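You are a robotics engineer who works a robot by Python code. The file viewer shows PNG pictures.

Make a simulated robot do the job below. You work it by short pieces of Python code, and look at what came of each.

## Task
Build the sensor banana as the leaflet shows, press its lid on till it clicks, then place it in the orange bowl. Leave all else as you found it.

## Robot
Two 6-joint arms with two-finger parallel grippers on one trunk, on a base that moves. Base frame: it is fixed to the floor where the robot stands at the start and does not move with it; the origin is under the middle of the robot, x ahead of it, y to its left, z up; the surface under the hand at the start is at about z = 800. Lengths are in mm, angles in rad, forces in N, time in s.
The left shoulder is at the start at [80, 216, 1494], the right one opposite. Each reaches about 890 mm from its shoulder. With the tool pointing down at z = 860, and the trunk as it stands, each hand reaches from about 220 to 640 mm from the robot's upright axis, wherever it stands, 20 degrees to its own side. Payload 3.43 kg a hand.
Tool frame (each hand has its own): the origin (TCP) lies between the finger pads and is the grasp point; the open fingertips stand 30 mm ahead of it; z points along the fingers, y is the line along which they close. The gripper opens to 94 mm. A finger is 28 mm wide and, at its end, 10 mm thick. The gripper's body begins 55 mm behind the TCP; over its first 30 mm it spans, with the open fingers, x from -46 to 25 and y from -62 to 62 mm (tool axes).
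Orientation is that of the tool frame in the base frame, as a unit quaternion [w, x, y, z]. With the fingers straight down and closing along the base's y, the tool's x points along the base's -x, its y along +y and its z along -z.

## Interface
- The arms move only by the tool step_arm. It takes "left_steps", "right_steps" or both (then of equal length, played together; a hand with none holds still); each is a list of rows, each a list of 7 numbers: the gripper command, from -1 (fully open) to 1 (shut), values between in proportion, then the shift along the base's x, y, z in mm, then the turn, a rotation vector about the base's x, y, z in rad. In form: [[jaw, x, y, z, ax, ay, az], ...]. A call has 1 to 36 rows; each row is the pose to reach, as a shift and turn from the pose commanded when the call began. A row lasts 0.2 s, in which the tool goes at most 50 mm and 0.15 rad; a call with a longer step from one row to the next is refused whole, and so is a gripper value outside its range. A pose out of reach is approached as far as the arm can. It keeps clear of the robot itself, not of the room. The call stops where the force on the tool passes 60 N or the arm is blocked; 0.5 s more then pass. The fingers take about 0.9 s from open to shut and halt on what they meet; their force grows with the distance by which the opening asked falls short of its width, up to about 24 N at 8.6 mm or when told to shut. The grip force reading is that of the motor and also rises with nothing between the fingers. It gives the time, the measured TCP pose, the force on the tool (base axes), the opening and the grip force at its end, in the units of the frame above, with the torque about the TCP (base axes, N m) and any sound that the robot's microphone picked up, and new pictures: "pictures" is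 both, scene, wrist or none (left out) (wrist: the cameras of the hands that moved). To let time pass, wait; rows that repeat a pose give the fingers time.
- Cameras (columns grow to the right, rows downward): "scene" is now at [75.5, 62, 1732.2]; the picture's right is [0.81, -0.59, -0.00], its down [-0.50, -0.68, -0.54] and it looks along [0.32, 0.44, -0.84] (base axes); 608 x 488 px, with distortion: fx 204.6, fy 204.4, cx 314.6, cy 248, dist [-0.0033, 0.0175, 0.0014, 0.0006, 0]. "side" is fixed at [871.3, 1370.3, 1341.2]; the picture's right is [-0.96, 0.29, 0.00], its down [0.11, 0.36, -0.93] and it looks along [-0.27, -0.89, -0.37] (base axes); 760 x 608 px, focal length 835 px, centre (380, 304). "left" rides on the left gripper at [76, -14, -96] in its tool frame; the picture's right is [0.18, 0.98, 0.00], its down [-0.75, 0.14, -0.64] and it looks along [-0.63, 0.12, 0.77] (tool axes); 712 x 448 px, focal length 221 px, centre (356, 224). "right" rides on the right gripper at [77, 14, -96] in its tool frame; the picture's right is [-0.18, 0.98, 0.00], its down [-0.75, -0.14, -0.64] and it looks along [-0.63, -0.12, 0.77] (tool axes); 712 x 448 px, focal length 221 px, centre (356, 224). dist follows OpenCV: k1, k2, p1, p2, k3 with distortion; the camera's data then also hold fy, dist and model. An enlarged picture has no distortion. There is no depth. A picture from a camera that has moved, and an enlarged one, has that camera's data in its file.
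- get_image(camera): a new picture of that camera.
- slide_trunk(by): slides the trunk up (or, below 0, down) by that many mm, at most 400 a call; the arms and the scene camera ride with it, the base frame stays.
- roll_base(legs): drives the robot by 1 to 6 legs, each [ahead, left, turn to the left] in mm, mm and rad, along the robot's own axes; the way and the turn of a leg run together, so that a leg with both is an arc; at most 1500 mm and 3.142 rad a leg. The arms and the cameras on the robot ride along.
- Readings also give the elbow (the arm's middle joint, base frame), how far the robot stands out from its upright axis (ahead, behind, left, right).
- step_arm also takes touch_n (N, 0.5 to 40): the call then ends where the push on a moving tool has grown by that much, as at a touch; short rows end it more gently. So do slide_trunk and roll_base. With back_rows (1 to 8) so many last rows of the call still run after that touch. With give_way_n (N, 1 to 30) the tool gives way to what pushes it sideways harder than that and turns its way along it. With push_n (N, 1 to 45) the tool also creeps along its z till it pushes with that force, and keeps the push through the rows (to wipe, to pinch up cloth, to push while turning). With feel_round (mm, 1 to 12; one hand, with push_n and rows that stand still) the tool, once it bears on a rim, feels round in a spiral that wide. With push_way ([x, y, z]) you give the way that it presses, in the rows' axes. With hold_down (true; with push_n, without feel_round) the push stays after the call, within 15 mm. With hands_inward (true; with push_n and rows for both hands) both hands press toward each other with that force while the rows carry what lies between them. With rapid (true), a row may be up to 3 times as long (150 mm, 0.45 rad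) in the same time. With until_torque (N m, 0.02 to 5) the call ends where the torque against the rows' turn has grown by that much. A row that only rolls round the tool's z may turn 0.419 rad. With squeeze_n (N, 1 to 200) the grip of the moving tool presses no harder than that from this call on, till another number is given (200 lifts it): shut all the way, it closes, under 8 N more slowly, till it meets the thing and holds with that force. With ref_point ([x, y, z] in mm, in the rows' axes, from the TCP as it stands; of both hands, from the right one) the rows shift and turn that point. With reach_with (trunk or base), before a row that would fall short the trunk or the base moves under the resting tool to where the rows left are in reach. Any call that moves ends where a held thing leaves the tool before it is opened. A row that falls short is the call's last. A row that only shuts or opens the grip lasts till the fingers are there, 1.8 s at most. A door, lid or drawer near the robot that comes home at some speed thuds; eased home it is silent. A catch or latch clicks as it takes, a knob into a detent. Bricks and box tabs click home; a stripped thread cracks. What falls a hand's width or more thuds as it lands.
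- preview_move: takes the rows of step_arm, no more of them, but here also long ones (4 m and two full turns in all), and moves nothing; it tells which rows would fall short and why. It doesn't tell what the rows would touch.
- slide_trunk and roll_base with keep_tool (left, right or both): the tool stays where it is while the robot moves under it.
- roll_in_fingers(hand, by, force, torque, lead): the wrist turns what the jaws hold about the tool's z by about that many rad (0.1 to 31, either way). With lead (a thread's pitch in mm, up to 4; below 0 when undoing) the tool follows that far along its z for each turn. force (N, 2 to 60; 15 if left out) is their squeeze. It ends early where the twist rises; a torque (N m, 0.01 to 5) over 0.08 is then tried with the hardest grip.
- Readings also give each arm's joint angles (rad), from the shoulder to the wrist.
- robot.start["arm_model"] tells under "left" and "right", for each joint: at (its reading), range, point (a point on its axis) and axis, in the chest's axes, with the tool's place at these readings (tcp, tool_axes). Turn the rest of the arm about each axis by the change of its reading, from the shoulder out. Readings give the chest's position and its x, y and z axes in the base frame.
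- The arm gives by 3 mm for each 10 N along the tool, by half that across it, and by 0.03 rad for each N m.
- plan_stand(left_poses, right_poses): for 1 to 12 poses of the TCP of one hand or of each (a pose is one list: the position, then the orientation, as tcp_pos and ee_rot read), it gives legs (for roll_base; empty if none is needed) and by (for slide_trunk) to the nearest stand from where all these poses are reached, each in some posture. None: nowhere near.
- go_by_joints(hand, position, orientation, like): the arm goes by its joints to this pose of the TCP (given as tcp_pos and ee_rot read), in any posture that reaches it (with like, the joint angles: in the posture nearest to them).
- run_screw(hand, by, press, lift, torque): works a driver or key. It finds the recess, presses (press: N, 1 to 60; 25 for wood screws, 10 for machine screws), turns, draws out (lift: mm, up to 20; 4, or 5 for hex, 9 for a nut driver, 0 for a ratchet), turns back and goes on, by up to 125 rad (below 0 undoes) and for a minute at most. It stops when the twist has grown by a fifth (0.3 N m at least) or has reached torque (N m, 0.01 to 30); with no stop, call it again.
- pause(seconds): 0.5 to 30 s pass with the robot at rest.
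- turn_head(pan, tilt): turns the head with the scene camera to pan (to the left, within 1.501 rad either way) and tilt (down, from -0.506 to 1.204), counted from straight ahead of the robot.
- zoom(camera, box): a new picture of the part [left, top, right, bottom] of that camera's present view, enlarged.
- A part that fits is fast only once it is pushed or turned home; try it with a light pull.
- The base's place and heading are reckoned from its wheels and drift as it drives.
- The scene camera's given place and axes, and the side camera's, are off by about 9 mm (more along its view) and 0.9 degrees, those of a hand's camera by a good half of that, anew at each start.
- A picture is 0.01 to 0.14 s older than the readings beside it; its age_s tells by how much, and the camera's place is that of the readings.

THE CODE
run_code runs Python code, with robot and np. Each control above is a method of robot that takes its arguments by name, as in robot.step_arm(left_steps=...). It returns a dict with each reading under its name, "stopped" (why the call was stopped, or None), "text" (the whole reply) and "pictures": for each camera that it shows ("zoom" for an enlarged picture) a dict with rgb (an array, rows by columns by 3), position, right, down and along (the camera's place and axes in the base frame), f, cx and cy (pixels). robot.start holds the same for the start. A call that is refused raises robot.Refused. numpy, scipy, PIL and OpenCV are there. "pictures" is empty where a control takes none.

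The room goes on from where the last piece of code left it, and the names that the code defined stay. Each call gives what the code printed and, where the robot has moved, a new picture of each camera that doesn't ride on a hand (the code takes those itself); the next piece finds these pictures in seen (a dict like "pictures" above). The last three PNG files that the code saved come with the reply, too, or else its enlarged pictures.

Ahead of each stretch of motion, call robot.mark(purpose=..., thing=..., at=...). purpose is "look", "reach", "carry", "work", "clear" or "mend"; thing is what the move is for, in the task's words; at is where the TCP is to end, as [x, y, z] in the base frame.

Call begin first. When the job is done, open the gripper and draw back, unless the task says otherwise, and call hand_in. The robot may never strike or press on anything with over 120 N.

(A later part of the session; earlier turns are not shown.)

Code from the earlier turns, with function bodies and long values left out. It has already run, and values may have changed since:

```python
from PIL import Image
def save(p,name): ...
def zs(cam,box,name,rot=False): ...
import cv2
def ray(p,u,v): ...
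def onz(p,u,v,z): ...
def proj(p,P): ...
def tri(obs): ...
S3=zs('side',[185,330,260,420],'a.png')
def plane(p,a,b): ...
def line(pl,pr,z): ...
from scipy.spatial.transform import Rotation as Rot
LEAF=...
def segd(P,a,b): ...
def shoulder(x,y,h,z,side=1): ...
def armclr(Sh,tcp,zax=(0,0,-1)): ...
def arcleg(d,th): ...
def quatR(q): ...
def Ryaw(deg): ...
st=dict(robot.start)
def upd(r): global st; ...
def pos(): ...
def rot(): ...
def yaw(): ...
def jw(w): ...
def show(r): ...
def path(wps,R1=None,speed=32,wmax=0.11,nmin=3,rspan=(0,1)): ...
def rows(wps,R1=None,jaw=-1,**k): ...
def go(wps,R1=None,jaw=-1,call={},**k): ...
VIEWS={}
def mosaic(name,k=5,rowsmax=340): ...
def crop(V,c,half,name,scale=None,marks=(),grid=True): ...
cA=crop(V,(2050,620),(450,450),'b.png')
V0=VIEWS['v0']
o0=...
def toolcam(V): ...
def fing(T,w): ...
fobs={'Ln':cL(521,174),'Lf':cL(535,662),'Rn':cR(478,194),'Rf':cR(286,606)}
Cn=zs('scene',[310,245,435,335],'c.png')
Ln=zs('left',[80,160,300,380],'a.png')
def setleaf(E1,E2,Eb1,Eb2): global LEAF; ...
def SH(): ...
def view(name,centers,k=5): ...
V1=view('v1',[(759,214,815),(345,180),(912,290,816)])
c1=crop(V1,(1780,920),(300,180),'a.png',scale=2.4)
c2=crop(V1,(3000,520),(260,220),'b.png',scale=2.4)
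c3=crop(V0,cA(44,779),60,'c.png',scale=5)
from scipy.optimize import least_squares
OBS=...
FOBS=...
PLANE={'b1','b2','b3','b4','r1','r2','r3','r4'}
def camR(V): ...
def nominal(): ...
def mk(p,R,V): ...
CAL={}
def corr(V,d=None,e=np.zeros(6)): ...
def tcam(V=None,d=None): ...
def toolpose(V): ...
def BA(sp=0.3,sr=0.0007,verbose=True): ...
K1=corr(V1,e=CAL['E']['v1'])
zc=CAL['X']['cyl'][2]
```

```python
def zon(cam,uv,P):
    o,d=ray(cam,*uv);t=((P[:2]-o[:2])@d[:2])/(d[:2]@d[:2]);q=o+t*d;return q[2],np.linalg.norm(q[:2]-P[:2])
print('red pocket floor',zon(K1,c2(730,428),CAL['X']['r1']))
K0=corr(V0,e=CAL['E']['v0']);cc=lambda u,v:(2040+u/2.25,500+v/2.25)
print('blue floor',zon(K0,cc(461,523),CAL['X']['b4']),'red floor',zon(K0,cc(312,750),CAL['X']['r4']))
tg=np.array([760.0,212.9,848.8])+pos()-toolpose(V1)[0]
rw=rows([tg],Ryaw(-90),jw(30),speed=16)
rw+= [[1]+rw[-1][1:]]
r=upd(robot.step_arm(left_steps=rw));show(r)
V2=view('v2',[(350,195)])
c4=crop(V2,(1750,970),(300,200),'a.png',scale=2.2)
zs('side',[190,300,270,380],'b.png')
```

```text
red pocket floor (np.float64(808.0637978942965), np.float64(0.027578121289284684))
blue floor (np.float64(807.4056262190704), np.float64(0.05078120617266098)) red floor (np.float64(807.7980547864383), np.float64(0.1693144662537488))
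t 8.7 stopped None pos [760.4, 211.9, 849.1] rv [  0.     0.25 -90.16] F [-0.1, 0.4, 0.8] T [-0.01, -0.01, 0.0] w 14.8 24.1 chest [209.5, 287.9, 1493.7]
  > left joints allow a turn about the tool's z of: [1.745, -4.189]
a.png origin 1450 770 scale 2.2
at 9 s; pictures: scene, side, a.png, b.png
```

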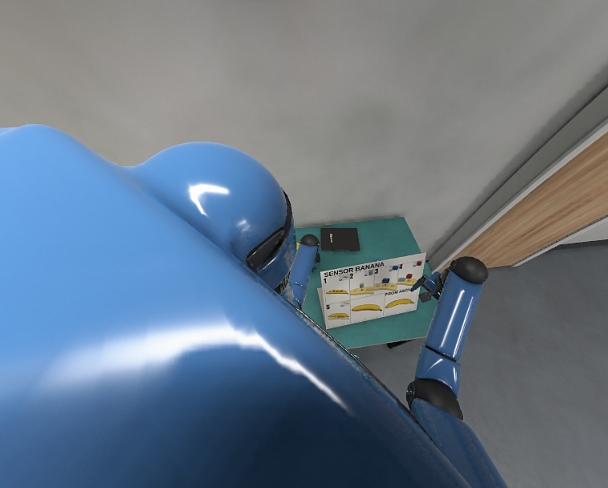

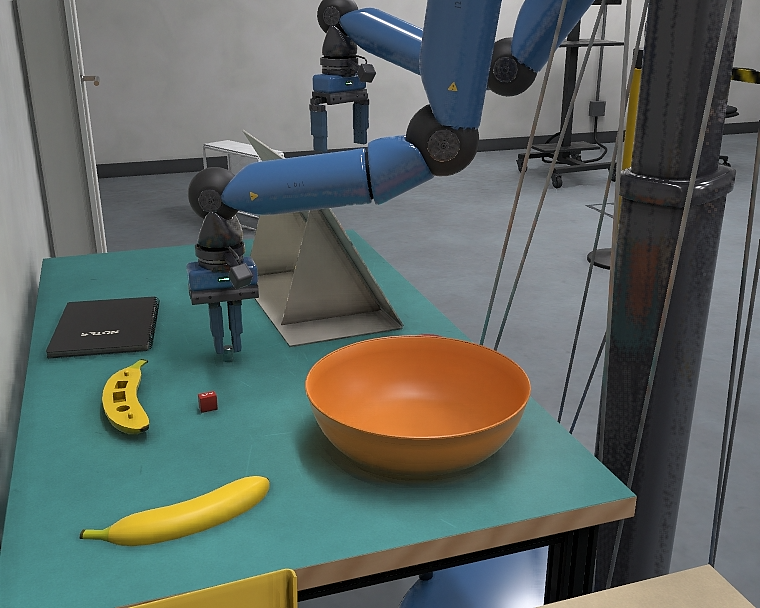

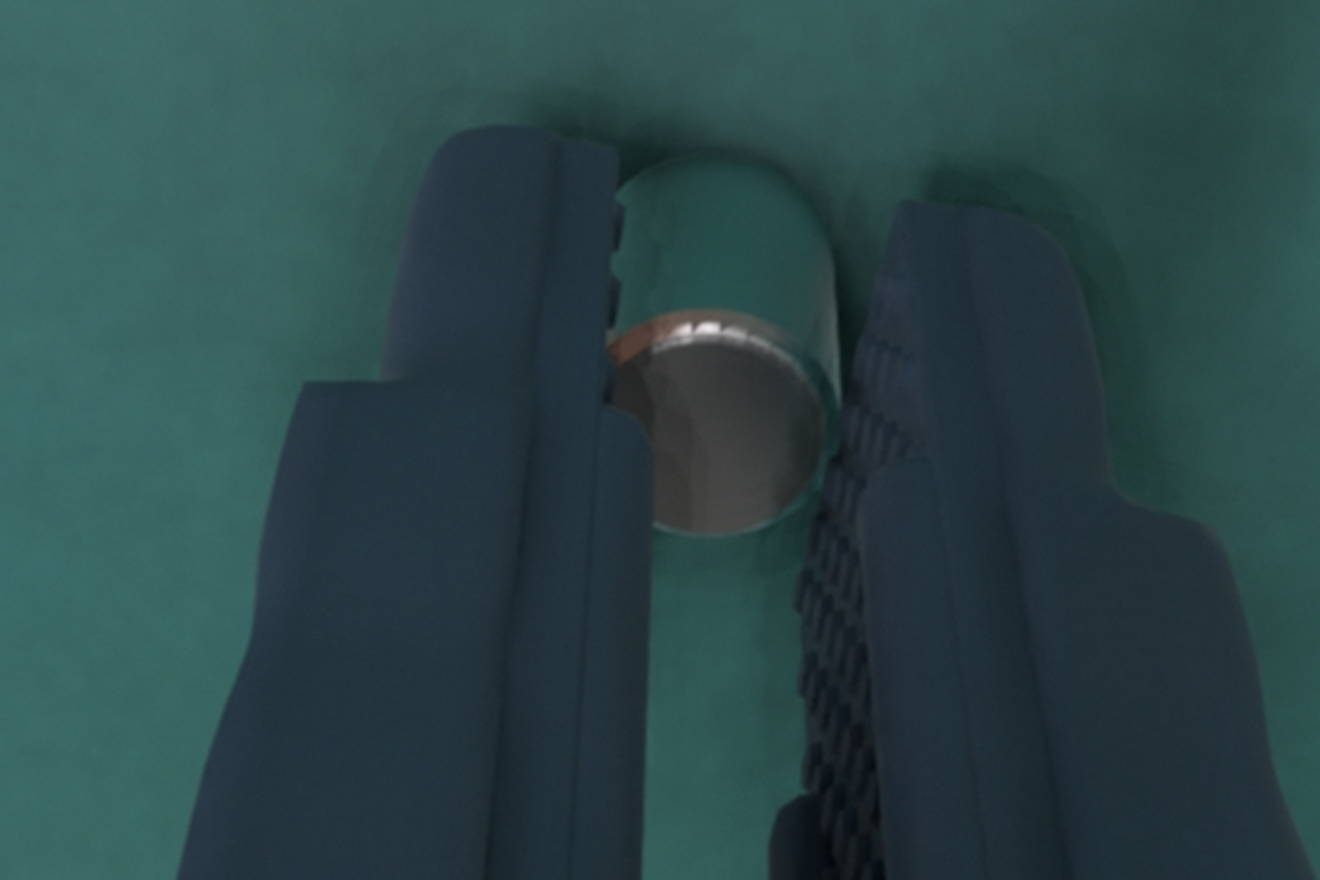

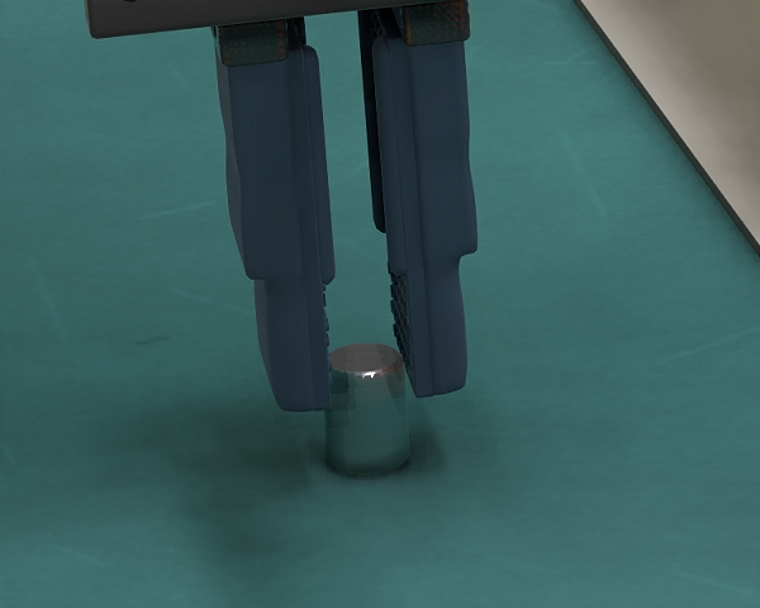

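```python
Sg=zs('side',[205,330,250,366],'a.png')
tp,tR=toolpose(V2);print(tp)
for s in(-1,1):
    print([proj(Sg,tp+tR.apply([x,s*8.2,30])) for x in(14,-14)])
for z in(826.3,822,804,800):print(z,proj(Sg,[760,212.9,z]))
OBS.append(('v2','cyl',np.array(c4(708,433))))
FOBS+= [(14.8,1,-1,c4(620,148)),(14.8,1,1,c4(903,198))]
BA()
```

```text
[759.77 210.94 849.13]
[array([487.95, 279.91]), array([449.43, 161.81])]
[array([310.37, 301.36]), array([275.21, 182.44])]
826.3 [375.11 169.44]
822 [378.24 211.32]
804 [391.25 385.51]
800 [394.12 423.97]
d [0.68 1.91 1.  ] [-0.16 -0.1  -0.27] sd [0.43 0.35 0.72] [0.12 0.16 0.13] g [ 13.88   0.74 819.53] [0.13 0.17 1.  ] chi2 15.351276005125513 32
v0 [-0.06 -0.   -0.01] [-0.    0.01  0.01]
v1 [-0.24 -0.2   0.11] [-0.01  0.   -0.02]
v2 [ 0.29  0.21 -0.1 ] [ 0.01 -0.01  0.01]
b3 [907.47 305.41 819.49]
b4 [923.04 305.6  819.5 ]
cyl [759.52 214.2  828.95]
r1 [921.01 295.02 819.58]
r2 [906.77 297.95 819.55]
r3 [902.18 275.67 819.54]
r4 [916.59 272.68 819.51]
at 9 s; pictures: a.png
```

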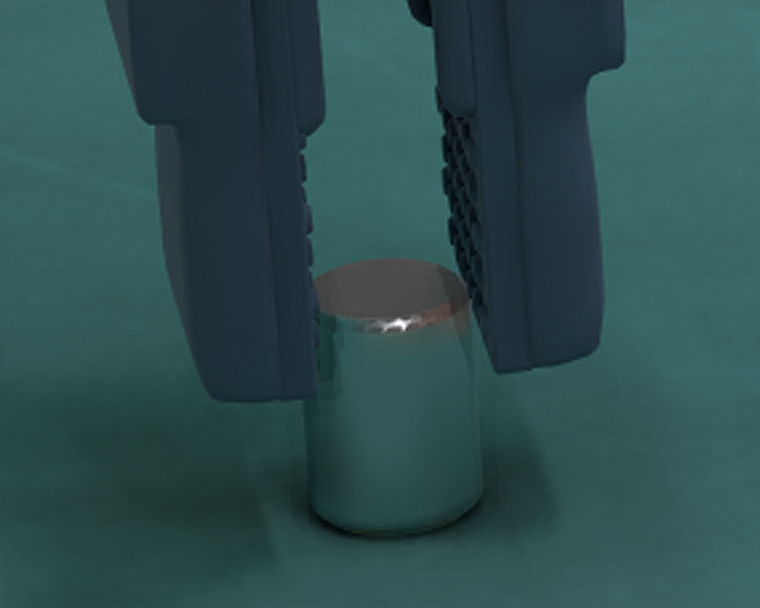

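```python
OBS.pop()
robot.mark(purpose='carry',thing='metal cylinder',at=[912,357,853])
go([(762,214,885),(840,290,905),(911.5,357,880)],Ryaw(-90),jaw=1)
V3=view('v3',[(350,165),(350,90)])
c5=crop(V3,(1750,760),(330,420),'a.png',scale=1.4)
S_3=zs('side',[80,350,200,446],'b.png')
```

```text
t 10.5 stopped stopped in row 7 (left hand): the held thing left the tool; the commanded pose is now the measured one pos [834.0, 285.2, 904.2] rv [ -0.25   0.13 -90.32] F [-0.3, -0.3, 0.0] T [0.0, 0.0, 0.03] w 0.1 18.1 chest [208.2, 288.0, 1493.9]
  > left joints allow a turn about the tool's z of: [1.396, -4.363]
  > stopped in row 7 (left hand): the held thing left the tool; the commanded pose is now the measured one
a.png origin 1420 340 scale 1.4
at 11 s; pictures: scene, side, a.png, b.png
```

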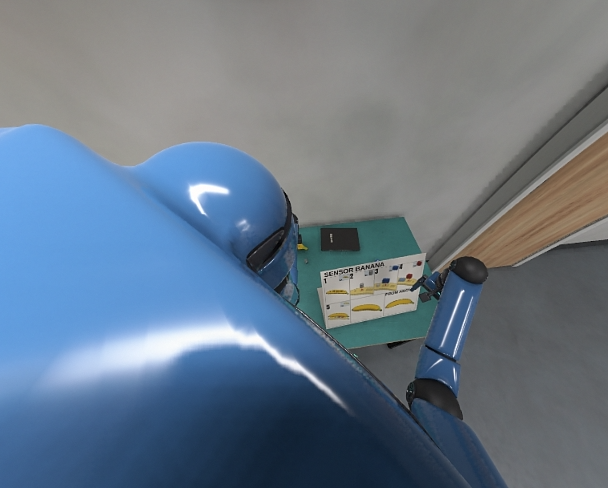

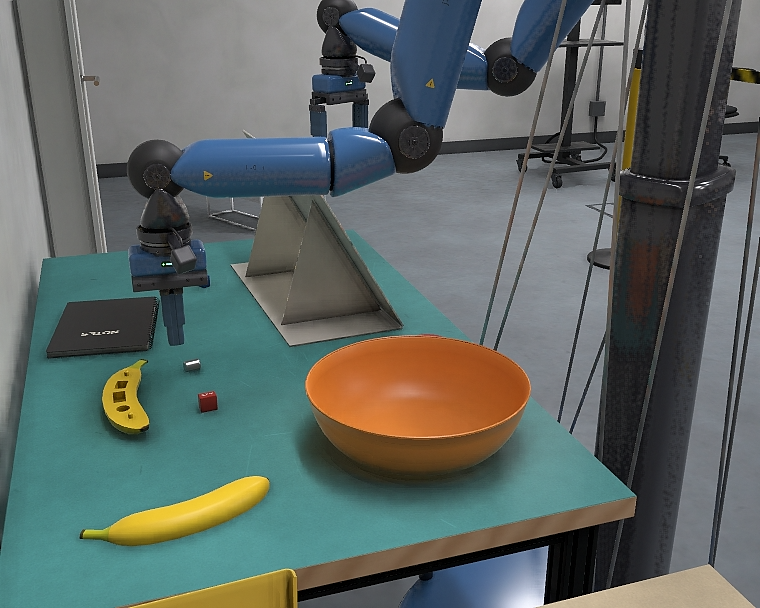

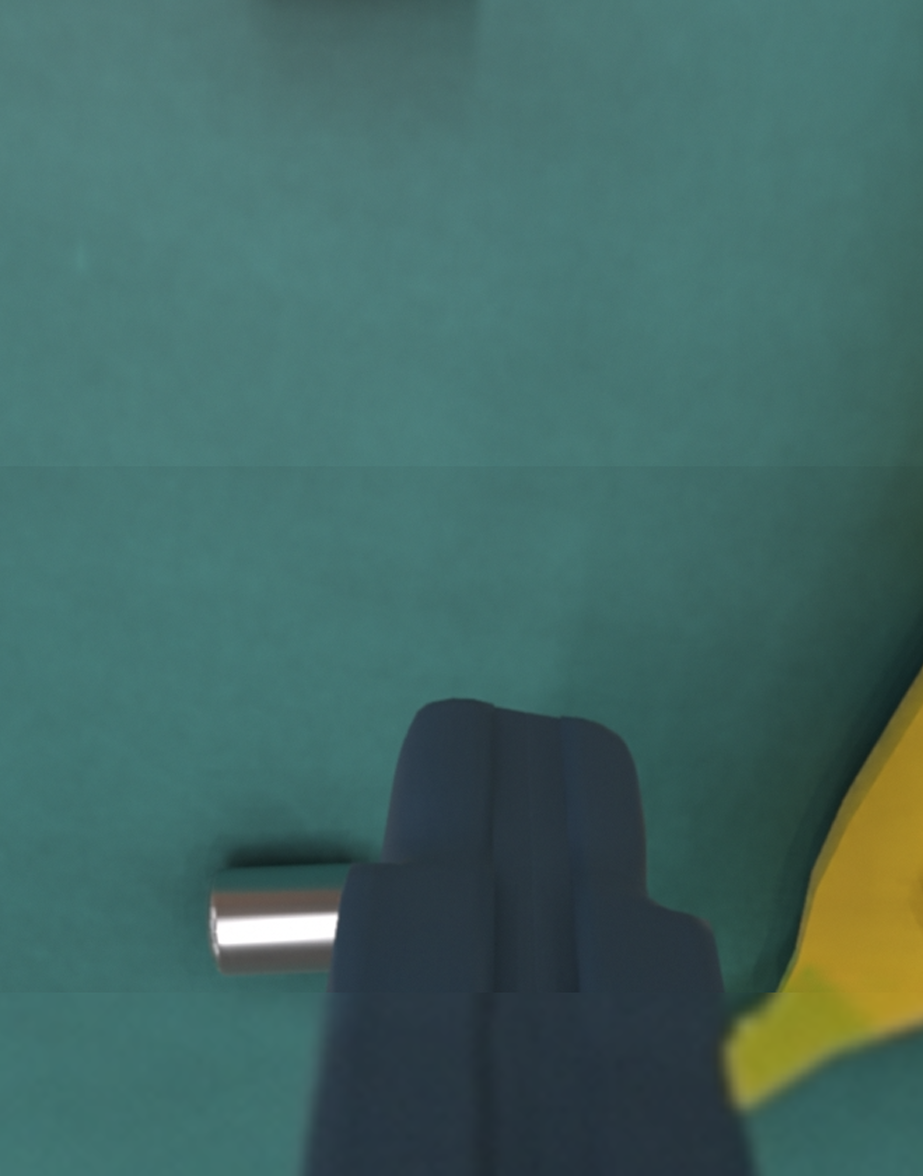

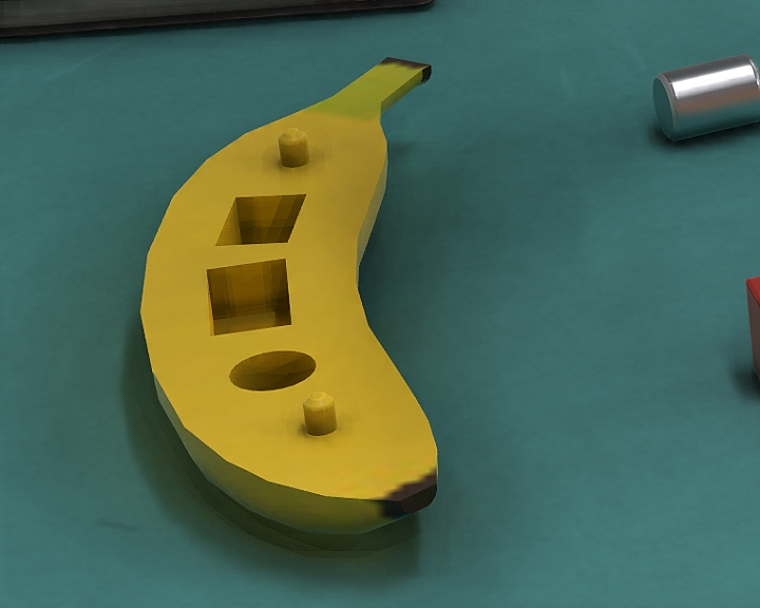

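```python
V3=view('v3',[(350,175),(912,322,817),(908,280,817),(805,357,822)])
Image.fromarray(V3['rgb']).resize((1424,896)).save('a.png')
Sc=zs('side',[155,325,225,381],'b.png')
Sb=zs('side',[95,360,165,416],'c.png')
```

```text
at 11 s; pictures: a.png, b.png, c.png
```

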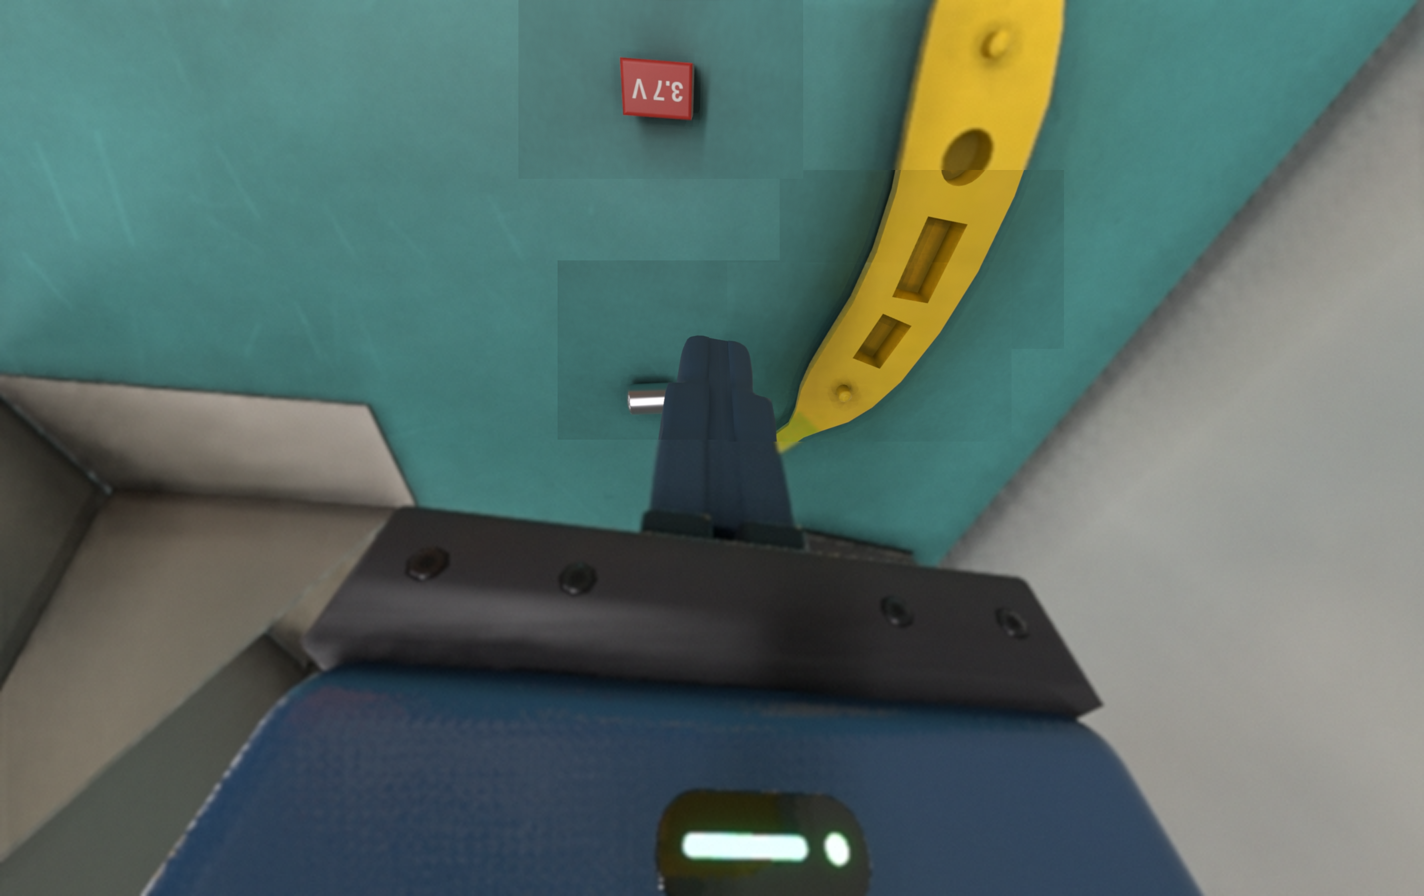

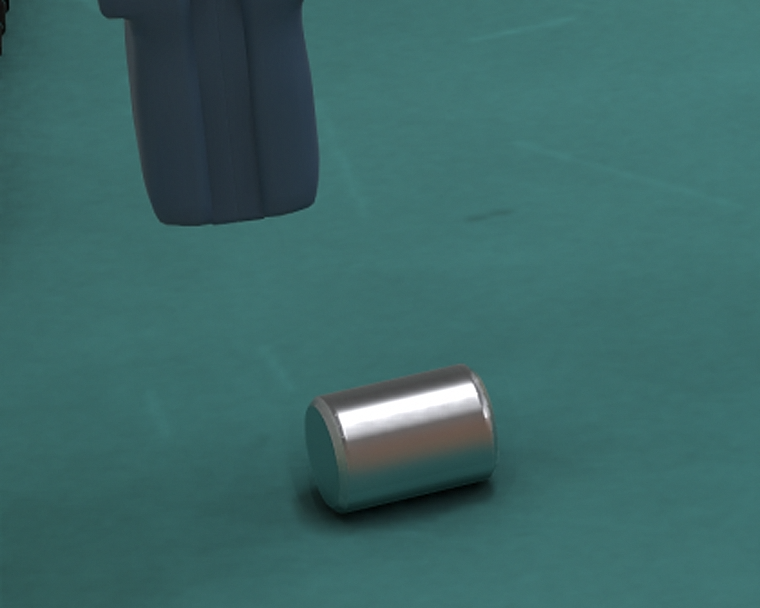

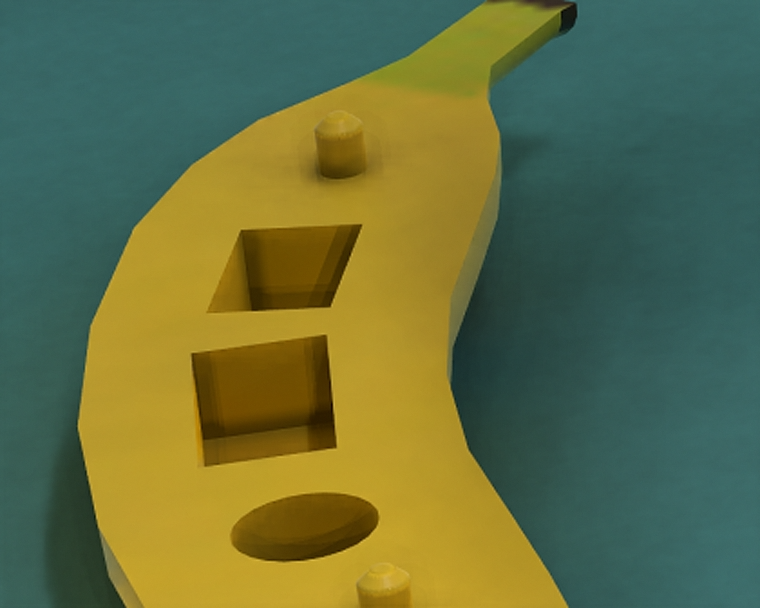

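```python
c6=crop(V3,(2280,730),(170,210),'a.png',scale=2.5)
c7=crop(V3,(1645,220),(130,110),'b.png',scale=3)
c8=crop(V0,cA(293,295),(70,60),'c.png',scale=5)
```

```text
a.png origin 2110 520 scale 2.5
b.png origin 1515 110 scale 3
c.png origin 1823 405 scale 5
at 11 s; pictures: a.png, b.png, c.png
```

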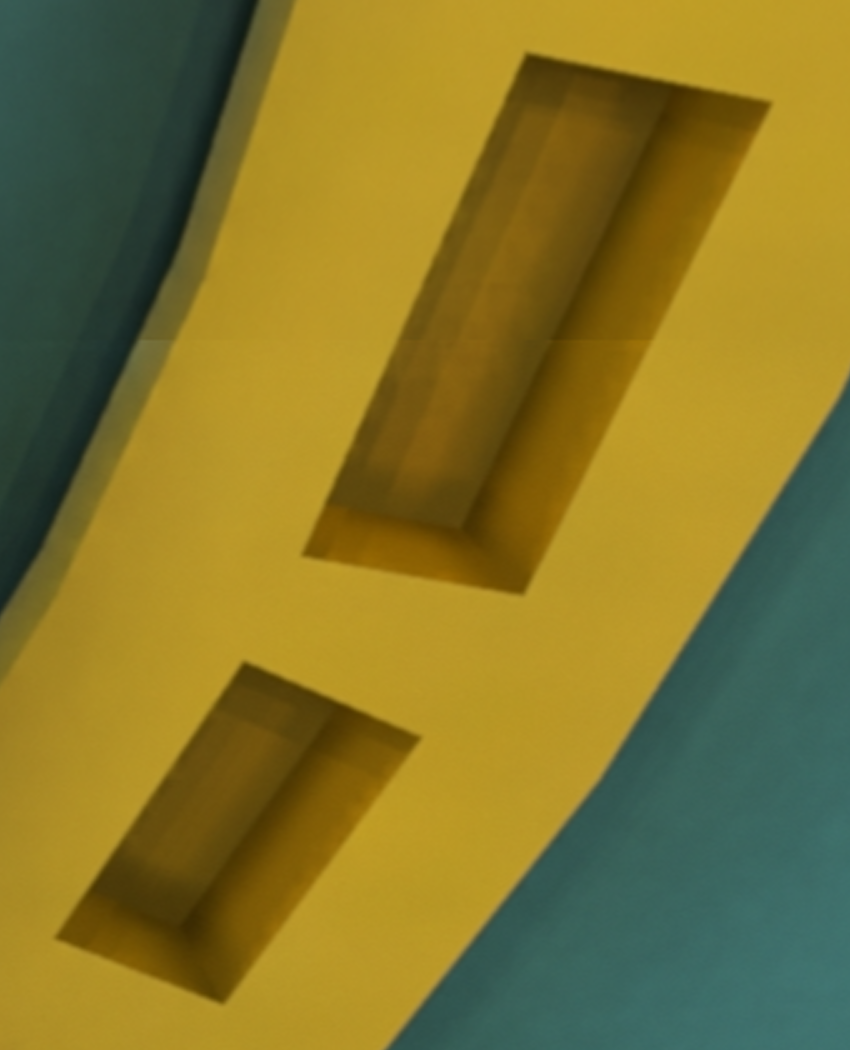

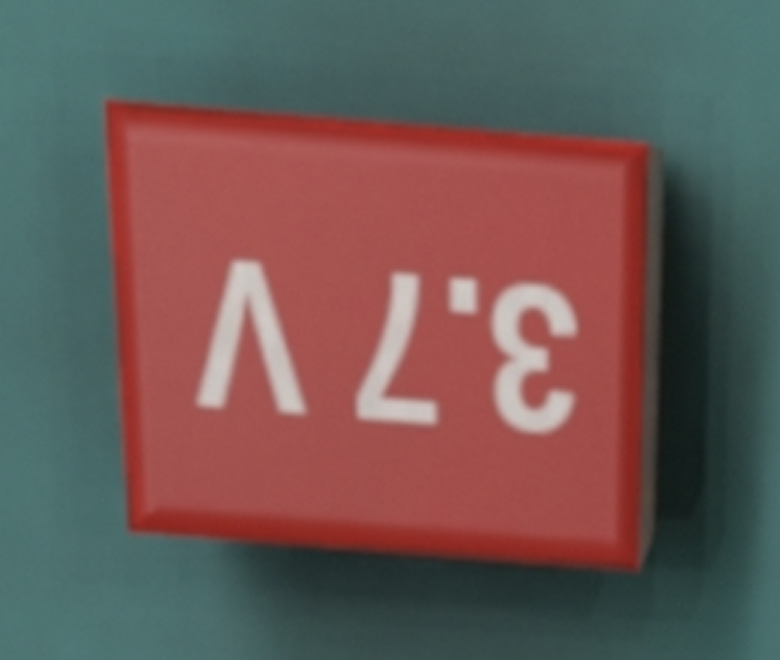

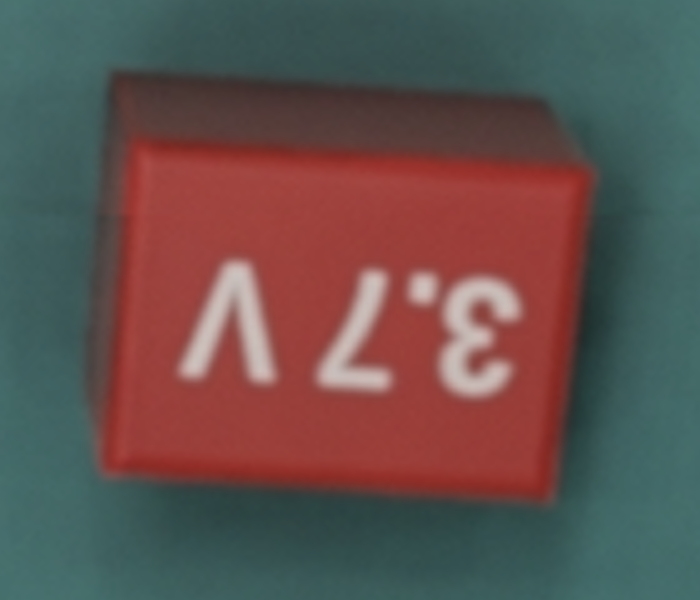

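```python
OBS+=[('v3',k,np.array(c6(*v))) for k,v in dict(b2=(526,52),b1=(773,101),b3=(301,555),b4=(525,596),r2=(243,660),r1=(423,737),r3=(54,938),r4=(224,1005)).items()]
OBS+=[('v3',k,np.array(c7(*v))) for k,v in dict(R1=(106,99),R2=(651,143),R3=(639,571),R4=(128,531),Rdot=(464,296)).items()]
OBS+=[('v0',k,np.array(c8(*v))) for k,v in dict(R2=(597,166),R3=(554,501),R4=(101,475),Rdot=(423,295)).items()]
SOBS=[(Sb,k,v) for k,v in dict(b1=(200,467),b2=(337,447.5),b3=(327,335),b4=(191,353.5),r1=(206,312.5),r2=(331,306.5),r3=(362,224),r4=(241,230)).items()]
SOBS+=[(S3,k,v) for k,v in dict(R3=(213,433),R4=(324,412),R1=(341,441),R2=(230,462),cyl=(410,117)).items()]
SF=[(Sg,'v2',14.8,1,1,(318,397)),(Sg,'v2',14.8,1,-1,(497,372)),(Sc,'v3',0,1,0,(238,221))]
def scam(P,s=None):
    s=CAL['s'] if s is None else s
    return mk(P['position']+s[:3],Rot.from_rotvec(s[3:])*camR(P),P)
def BA(sp=0.4,sr=0.0008,verbose=True):
    CAL['nom']=nominal();names=sorted({k for _,k,_ in OBS if sum(kk==k for _,kk,_ in OBS+SOBS)>1});vs=sorted({v for v,_,_ in OBS}|{f[1] for f in SF})
    X0=[tri([(VIEWS[v],*uv) for v,kk,uv in OBS if kk==k]+[(p,*uv) for p,kk,uv in SOBS if kk==k])[0] for k in names]
    def un(x): return x[:6],x[6:9],x[9:15],x[15:15+6*len(vs)].reshape(-1,6),x[15+6*len(vs):].reshape(-1,3)
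    TP={v:toolpose(VIEWS[v]) for v in vs}
    def res(x):
        d,g,s,E,X=un(x);r=[d[:3]/3,d[3:]/0.006,[(g[0]-14)/0.5,(g[1]-0.5)/0.6],s[:3]/15,s[3:]/0.015,(E[:,:3]/[[1.5 if v=='v0' else sp] for v in vs]).ravel(),E[:,3:].ravel()/sr]
        cams={v:corr(VIEWS[v],d,E[i]) for i,v in enumerate(vs)};T=tcam(d=d)
        r.append([(X[i][2]-g[2])/0.15 for i,k in enumerate(names) if k in PLANE])
        for w,sx,sy,uv in FOBS: r.append((proj(T,[sx*g[0],sy*(w/2+g[1]),30])-uv)/2.0)
        for v,k,uv in OBS:
            if k in names: r.append((proj(cams[v],X[names.index(k)])-uv)/0.7)
        sc={id(p):scam(p,s) for p in [o[0] for o in SOBS+SF]}
        for p,k,uv in SOBS:
            if k in names: r.append((proj(sc[id(p)],X[names.index(k)])-uv)/(p['f']/5000*1.0))
        for p,v,w,sx,sy,uv in SF:
            P=TP[v][0]+E[vs.index(v)][:3]+TP[v][1].apply([sx*g[0],sy*(w/2+g[1]),30]);r.append((proj(sc[id(p)],P)-uv)/(p['f']/5000*1.5))
        return np.concatenate(r)
    s_=least_squares(res,np.r_[np.zeros(6),14,0.5,816,np.zeros(6),np.zeros(6*len(vs)),np.ravel(X0)],x_scale='jac')
    d,g,s,E,X=un(s_.x);sd=np.sqrt(np.diag(np.linalg.inv(s_.jac.T@s_.jac)))
    CAL.update(d=d,g=g,s=s,E=dict(zip(vs,E)),X=dict(zip(names,X)))
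    if verbose:
        print('d',d[:3],np.degrees(d[3:]),'sd',sd[:3],np.degrees(sd[3:6]),'g',g,sd[6:9],'side',s[:3],np.degrees(s[3:]),'chi2',2*s_.cost,len(s_.fun)-len(s_.x))
        for v,e in zip(vs,E):print(v,e[:3],np.degrees(e[3:]))
        for k,x in zip(names,X):print(k,x)
BA()
def K(v): return corr(VIEWS[v],e=CAL['E'].get(v,np.zeros(6)))
print('table z by red block',zon(scam(S3),(238,558),CAL['X']['R2']),zon(scam(S3),(348,537),CAL['X']['R1']))
```

```text
d [-0.42  1.7   1.22] [-0.21  0.3  -0.15] sd [0.49 0.52 0.54] [0.2  0.18 0.12] g [ 13.85   0.69 821.16] [0.12 0.13 0.68] side [  4.6  -28.21 -12.62] [-0.43 -0.22 -0.5 ] chi2 45.1771928342138 81
v0 [-0.49 -1.33 -2.15] [ 0.    0.   -0.01]
v1 [-0.08 -0.48  0.14] [-0.02 -0.   -0.02]
v2 [-0.38  0.01  0.07] [ 0. -0.  0.]
v3 [ 0.5   0.59 -0.05] [ 0.02 -0.01  0.03]
R1 [793.48 359.17 823.11]
R2 [815.03 361.87 823.33]
R3 [816.71 348.1  823.03]
R4 [795.05 345.41 822.8 ]
Rdot [808.29 355.76 824.27]
b1 [921.89 336.05 821.21]
b2 [906.41 335.79 821.17]
b3 [906.73 305.39 821.15]
b4 [922.4  305.6  821.16]
cyl [760.49 210.41 822.17]
r1 [920.45 295.08 821.19]
r2 [906.04 297.97 821.21]
r3 [901.63 275.8  821.11]
r4 [916.04 272.86 821.1 ]
table z by red block (np.float64(802.7549327908661), np.float64(0.03634692840059998)) (np.float64(802.3013098988232), np.float64(0.37854588100429565))
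at 11 s; pictures: none, as the robot has not moved
```

```python
def circ(c,ax,r,n=48):
    ax=np.array(ax,float);ax/=np.linalg.norm(ax);u=np.cross(ax,[0,0,1.] if abs(ax[2])<.9 else [1.,0,0]);u/=np.linalg.norm(u);v=np.cross(ax,u)
    t=np.linspace(0,2*np.pi,n,endpoint=False);return c+r*(np.outer(np.cos(t),u)+np.outer(np.sin(t),v))
KS=scam(Sc);K3=K('v3')
def hullpx(cam,p):
    x,y,z,a,r,L=p;ax=np.array([np.cos(a),np.sin(a),0]);c=np.array([x,y,z])
    P=np.vstack([circ(c+s*(L/2-1)*ax,ax,r) for s in(-1,1)]+[circ(c+s*L/2*ax,ax,r-1) for s in(-1,1)])
    q=proj(cam,P);return q[cv2.convexHull(q.astype(np.float32),returnPoints=False)[:,0]]
def sdist(H,pts): return np.array([cv2.pointPolygonTest(H.astype(np.float32),(float(u),float(v)),True) for u,v in pts])
ps=[(322,396),(390,381),(462,364),(487,392),(497,440),(494,470),(420,495),(345,512),(318,487),(305,435)]
ph=[c5(*u) for u in [(230,869),(335,864),(230,973),(325,970),(209,920)]]
f=lambda p:np.r_[sdist(hullpx(KS,p),ps)/1.5,sdist(hullpx(K3,p),ph)/1.0]
s=least_squares(f,[812,250,810,0.1,7.5,21],diff_step=None,jac=lambda p:np.array([(f(p+e)-f(p-e))/(2*e.sum()) for e in np.diag([.05,.05,.05,.005,.05,.05])]).T)
print(s.x,np.degrees(s.x[3]),s.fun);CY=s.x
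crop(Sc,(400,440),150,'a.png',marks=[hullpx(KS,CY)]);crop(V3,c5(280,920),120,'b.png',marks=[hullpx(K3,CY)])
```

```text
[813.83 229.18 809.44   0.24  -6.71  20.96] 13.493635212153212 [-0.41  0.11 -0.06 -0.67  0.15  1.3  -0.86 -0.27  0.17 -0.17  0.36  0.07  0.63 -0.04 -0.56]
a.png origin 250 290 scale 3.0
b.png origin 1500 877 scale 3.75
at 11 s; pictures: a.png, b.png
```

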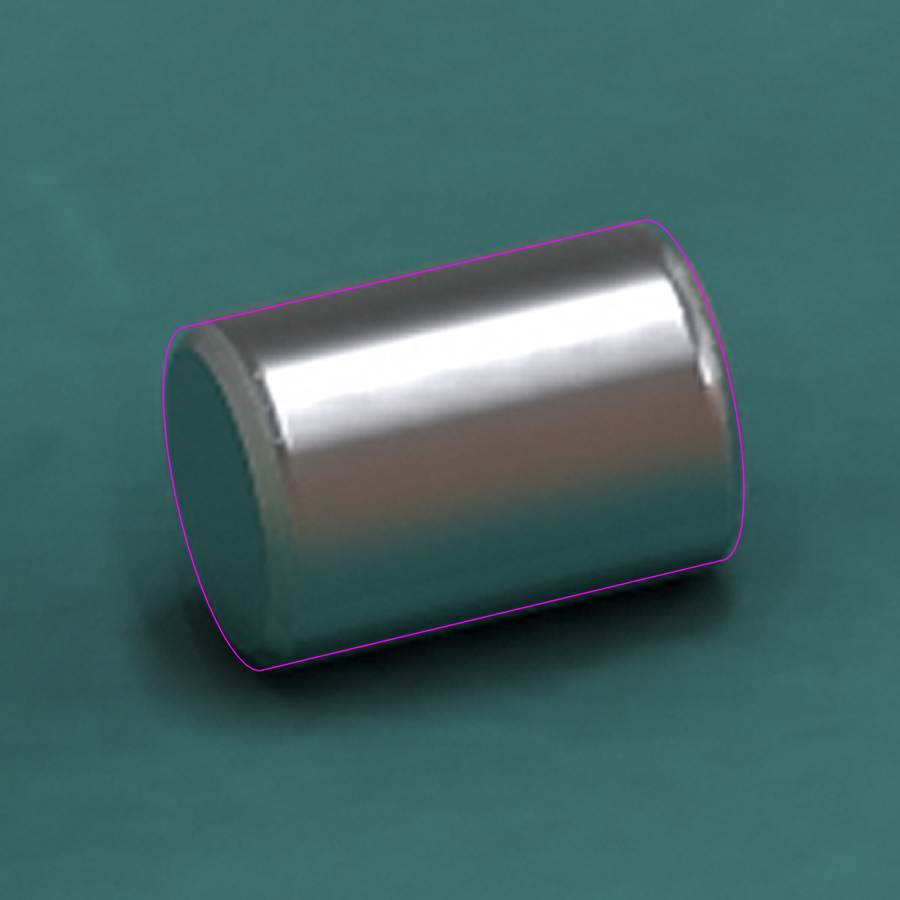

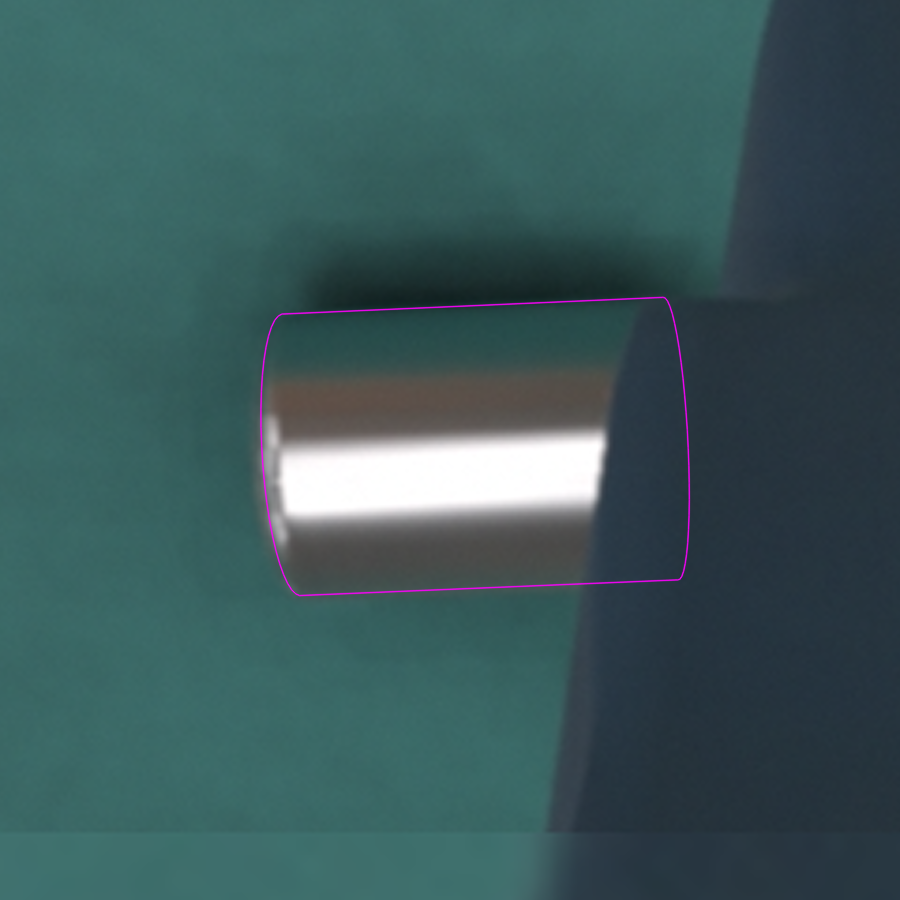

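```python
AM=robot.start['arm_model']['left']
def fk(q,chest=None):
    R=Rot.identity();t=np.zeros(3);pts=[]
    for i in range(7):
        p=np.array(AM['point'][i],float);pts.append(R.apply(p)+t)
        Ri=Rot.from_rotvec(np.array(AM['axis'][i])*(q[i]-AM['at'][i]));t=t+R.apply(p-Ri.apply(p));R=R*Ri
    Rc=Rot.from_matrix(np.array(st['chest axes']).T);c=np.array(st['chest position']) if chest is None else chest
    return Rc.apply(R.apply(AM['tcp'])+t)+c,Rc*R*Rot.from_matrix(np.array(AM['tool_axes']).T),Rc.apply(pts)+c
def ik(p,R,q0,chest=None):
    idx=[0,1,3,4,5,6]
    def f(x):
        q=np.zeros(7);q[idx]=x;P,Q,_=fk(q,chest);return np.r_[P-p,200*(Q*R.inv()).as_rotvec()]
    s=least_squares(f,np.array(q0)[idx]);q=np.zeros(7);q[idx]=s.x;return q,np.linalg.norm(s.fun)
print(fk(st['left_joint angles'])[0],pos())
def check(poses,dz=0):
    q=st['left_joint angles'];ch=np.array(st['chest position'])+[0,0,dz]
    for p,R in poses:
        q,e=ik(p,R,q,ch);_,_,J=fk(q,ch)
        body=p+R.apply([[x,y,z] for x in(-46,25) for y in(-62,62) for z in(-55,-85)]);cam=p+R.apply([76,-14,-96])
        tips=p+R.apply([[x,y,30] for x in(-14,14) for y in(-20,20)])
        cl=min(segd(LEAF,J[5],J[4]),segd(LEAF,J[3],J[4]),segd(LEAF,J[5],p+R.apply([0,0,-60])))-41
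        print(np.round(p),'q',q[[0,1,3,4,5,6]],'err %.1f L %.0f leaf %.0f tips %.1f body %.0f cam'%(e,np.linalg.norm(J[5]-J[1]),cl,tips[:,2].min(),body[:,2].min()),np.round(cam),'W',np.round(J[5]))
Z=np.array([0,0,1.]);TZ=801.8
def pickpose(C,ang,al=np.radians(35),ac=18.8,rc=-6.5):
    A=np.array([np.cos(ang),np.sin(ang),0]);zt=-np.sin(al)*A-np.cos(al)*Z;xt=np.cos(al)*A-np.sin(al)*Z
    R=Rot.from_matrix(np.array([xt,np.cross(zt,xt),zt]).T)
    return C+(ac-10.65)*A+rc*Z-14*xt-30*zt,R
Cc0=np.array([813.8,229.2,809.5]);Pp,Rp=pickpose(Cc0,np.radians(13.5))
Ppre=Pp+Rp.apply([0,0,-22])+[0,0,12]
P,RV=path([Ppre],Rp,wmax=0.13)
check([(p,Rot.from_rotvec(r)*rot()) for p,r in zip(P,RV)][1::2]+[(Ppre,Rp),(Pp,Rp)],-58)
Rs=Rot.from_euler('z',-23,degrees=True)*Rot.from_rotvec(-np.radians(78)*np.array([-np.sin(.236),np.cos(.236),0]))*Rp
cin=Rp.inv().apply(Cc0-Pp);print(cin,Rs.apply(Rp.inv().apply([np.cos(.236),np.sin(.236),0])))
Ps=np.array([830,255,TZ+13])-Rs.apply(cin)
rv=(Rs*Rp.inv()).as_rotvec()
check([(Pp+(Ps-Pp)*t+Z*25*np.sin(np.pi*t),Rot.from_rotvec(rv*t)*Rp) for t in np.linspace(0,1,6)],-58)
```

```text
[834.13 287.   904.05] [834.  285.2 904.2]
[835. 280. 900.] q [ 0.97  0.15  1.6   0.06 -1.8  -1.61] err 0.0 L 528 leaf 78 tips 868.9 body 951 cam [835. 362. 993.] W [ 844.  290. 1105.]
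[835. 273. 895.] q [ 0.99  0.19  1.52  0.12 -1.83 -1.79] err 0.0 L 544 leaf 81 tips 861.7 body 941 cam [857. 360. 980.] W [ 860.  295. 1097.]
[836. 265. 888.] q [ 0.99  0.25  1.41  0.18 -1.86 -2.01] err 0.0 L 567 leaf 83 tips 853.9 body 929 cam [882. 351. 964.] W [ 880.  297. 1086.]
[837. 256. 881.] q [ 0.99  0.33  1.26  0.22 -1.9  -2.24] err 0.0 L 594 leaf 84 tips 846.6 body 917 cam [907. 335. 945.] W [ 903.  293. 1072.]
[838. 247. 875.] q [ 0.97  0.41  1.08  0.23 -1.91 -2.46] err 0.0 L 621 leaf 86 tips 840.4 body 908 cam [928. 314. 927.] W [ 925.  284. 1057.]
[839. 240. 869.] q [ 0.95  0.49  0.91  0.22 -1.91 -2.65] err 0.0 L 644 leaf 91 tips 835.9 body 901 cam [942. 293. 911.] W [ 943.  273. 1043.]
[840. 235. 866.] q [ 0.94  0.56  0.75  0.21 -1.89 -2.78] err 0.0 L 660 leaf 99 tips 833.0 body 896 cam [950. 276. 901.] W [ 954.  263. 1034.]
[840. 235. 866.] q [ 0.94  0.56  0.75  0.21 -1.89 -2.78] err 0.0 L 660 leaf 99 tips 833.0 body 896 cam [950. 276. 901.] W [ 954.  263. 1034.]
[827. 232. 836.] q [ 0.93  0.57  0.63  0.21 -1.78 -2.8 ] err 0.0 L 669 leaf 97 tips 803.0 body 866 cam [938. 273. 871.] W [ 942.  260. 1004.]
[ 3.6  -0.   29.35] [ 0.21 -0.03  0.98]
[827. 232. 836.] q [ 0.93  0.57  0.63  0.21 -1.78 -2.8 ] err 0.0 L 669 leaf 97 tips 803.0 body 866 cam [938. 273. 871.] W [ 942.  260. 1004.]
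[823. 238. 850.] q [ 0.91  0.31  1.19  0.15 -1.81 -2.83] err 0.0 L 605 leaf 65 tips 816.1 body 891 cam [923. 271. 914.] W [ 890.  257. 1043.]
[819. 243. 859.] q [ 0.89  0.13  1.5   0.08 -1.68 -2.89] err 0.0 L 549 leaf 61 tips 826.5 body 908 cam [900. 269. 948.] W [ 832.  258. 1063.]
[816. 248. 858.] q [ 0.87 -0.03  1.68  0.03 -1.43 -2.96] err 0.0 L 511 leaf 58 tips 824.8 body 898 cam [870. 269. 967.] W [ 773.  262. 1058.]
[812. 253. 849.] q [ 0.86 -0.18  1.73 -0.01 -1.07 -3.03] err 0.0 L 498 leaf 59 tips 814.9 body 874 cam [836. 271. 968.] W [ 718.  270. 1030.]
[808. 259. 834.] q [ 0.87 -0.29  1.67 -0.02 -0.64 -3.11] err 0.0 L 512 leaf 66 tips 802.3 body 843 cam [800. 274. 956.] W [670. 282. 984.]
at 11 s; pictures: none, as the robot has not moved
```

```python
Rs=Rot.from_euler('z',-12,degrees=True)*Rot.from_rotvec(-np.radians(78)*np.array([-np.sin(.236),np.cos(.236),0]))*Rp
Ps=np.array([838,282,TZ+13])-Rs.apply(cin);rv=(Rs*Rp.inv()).as_rotvec()
check([(Pp+(Ps-Pp)*t+Z*25*np.sin(np.pi*t),Rot.from_rotvec(rv*t)*Rp) for t in np.linspace(0,1,6)],-58)
robot.mark(purpose='mend',thing='metal cylinder',at=[float(v) for v in Pp])
r=upd(robot.slide_trunk(by=-58,keep_tool='left'));show(r)
go([Ppre],Rp,jaw=jw(42),wmax=0.14)
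V4=view('v4',[Cc0,(350,190)])
Image.fromarray(V4['rgb']).resize((1424,896)).save('a.png')
CY[4]=7.7;CY[5]=21.3
c9=crop(V4,proj(K('v4'),Cc0),160,'b.png',marks=[hullpx(K('v4'),CY)])
```

```text
[827. 232. 836.] q [ 0.93  0.57  0.63  0.21 -1.78 -2.8 ] err 0.0 L 669 leaf 97 tips 803.0 body 866 cam [938. 273. 871.] W [ 942.  260. 1004.]
[825. 242. 850.] q [ 0.91  0.31  1.19  0.14 -1.81 -2.8 ] err 0.0 L 605 leaf 67 tips 816.5 body 892 cam [923. 278. 915.] W [ 891.  260. 1043.]
[823. 252. 859.] q [ 0.9   0.14  1.49  0.05 -1.68 -2.83] err 0.0 L 551 leaf 63 tips 827.1 body 910 cam [901. 282. 949.] W [ 835.  261. 1063.]
[820. 262. 858.] q [ 0.88 -0.02  1.67 -0.02 -1.43 -2.85] err 0.0 L 513 leaf 60 tips 825.4 body 901 cam [873. 285. 967.] W [ 778.  264. 1059.]
[818. 272. 849.] q [ 0.87 -0.17  1.72 -0.11 -1.09 -2.85] err 0.0 L 501 leaf 59 tips 815.3 body 875 cam [840. 290. 969.] W [ 723.  270. 1031.]
[815. 281. 834.] q [ 0.86 -0.27  1.66 -0.24 -0.67 -2.79] err 0.0 L 515 leaf 64 tips 802.3 body 843 cam [805. 295. 956.] W [676. 278. 984.]
t 12.1 stopped None pos [834.1, 284.8, 904.3] rv [ -0.38   0.   -90.32] F [-0.5, 0.4, 0.3] T [0.0, 0.04, 0.01] w 0.1 17.5 chest [208.8, 287.8, 1435.6]
t 15.2 stopped None pos [838.8, 235.5, 865.3] rv [ -50.32   -6.06 -159.39] F [0.1, 0.6, 0.0] T [0.0, 0.01, 0.01] w 42.2 0.1 chest [208.9, 287.7, 1435.6]
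  > left joints allow a turn about the tool's z of: [0.175, -5.76]
b.png origin 1629 618 scale 2.8125
at 15 s; pictures: scene, side, a.png, b.png
```

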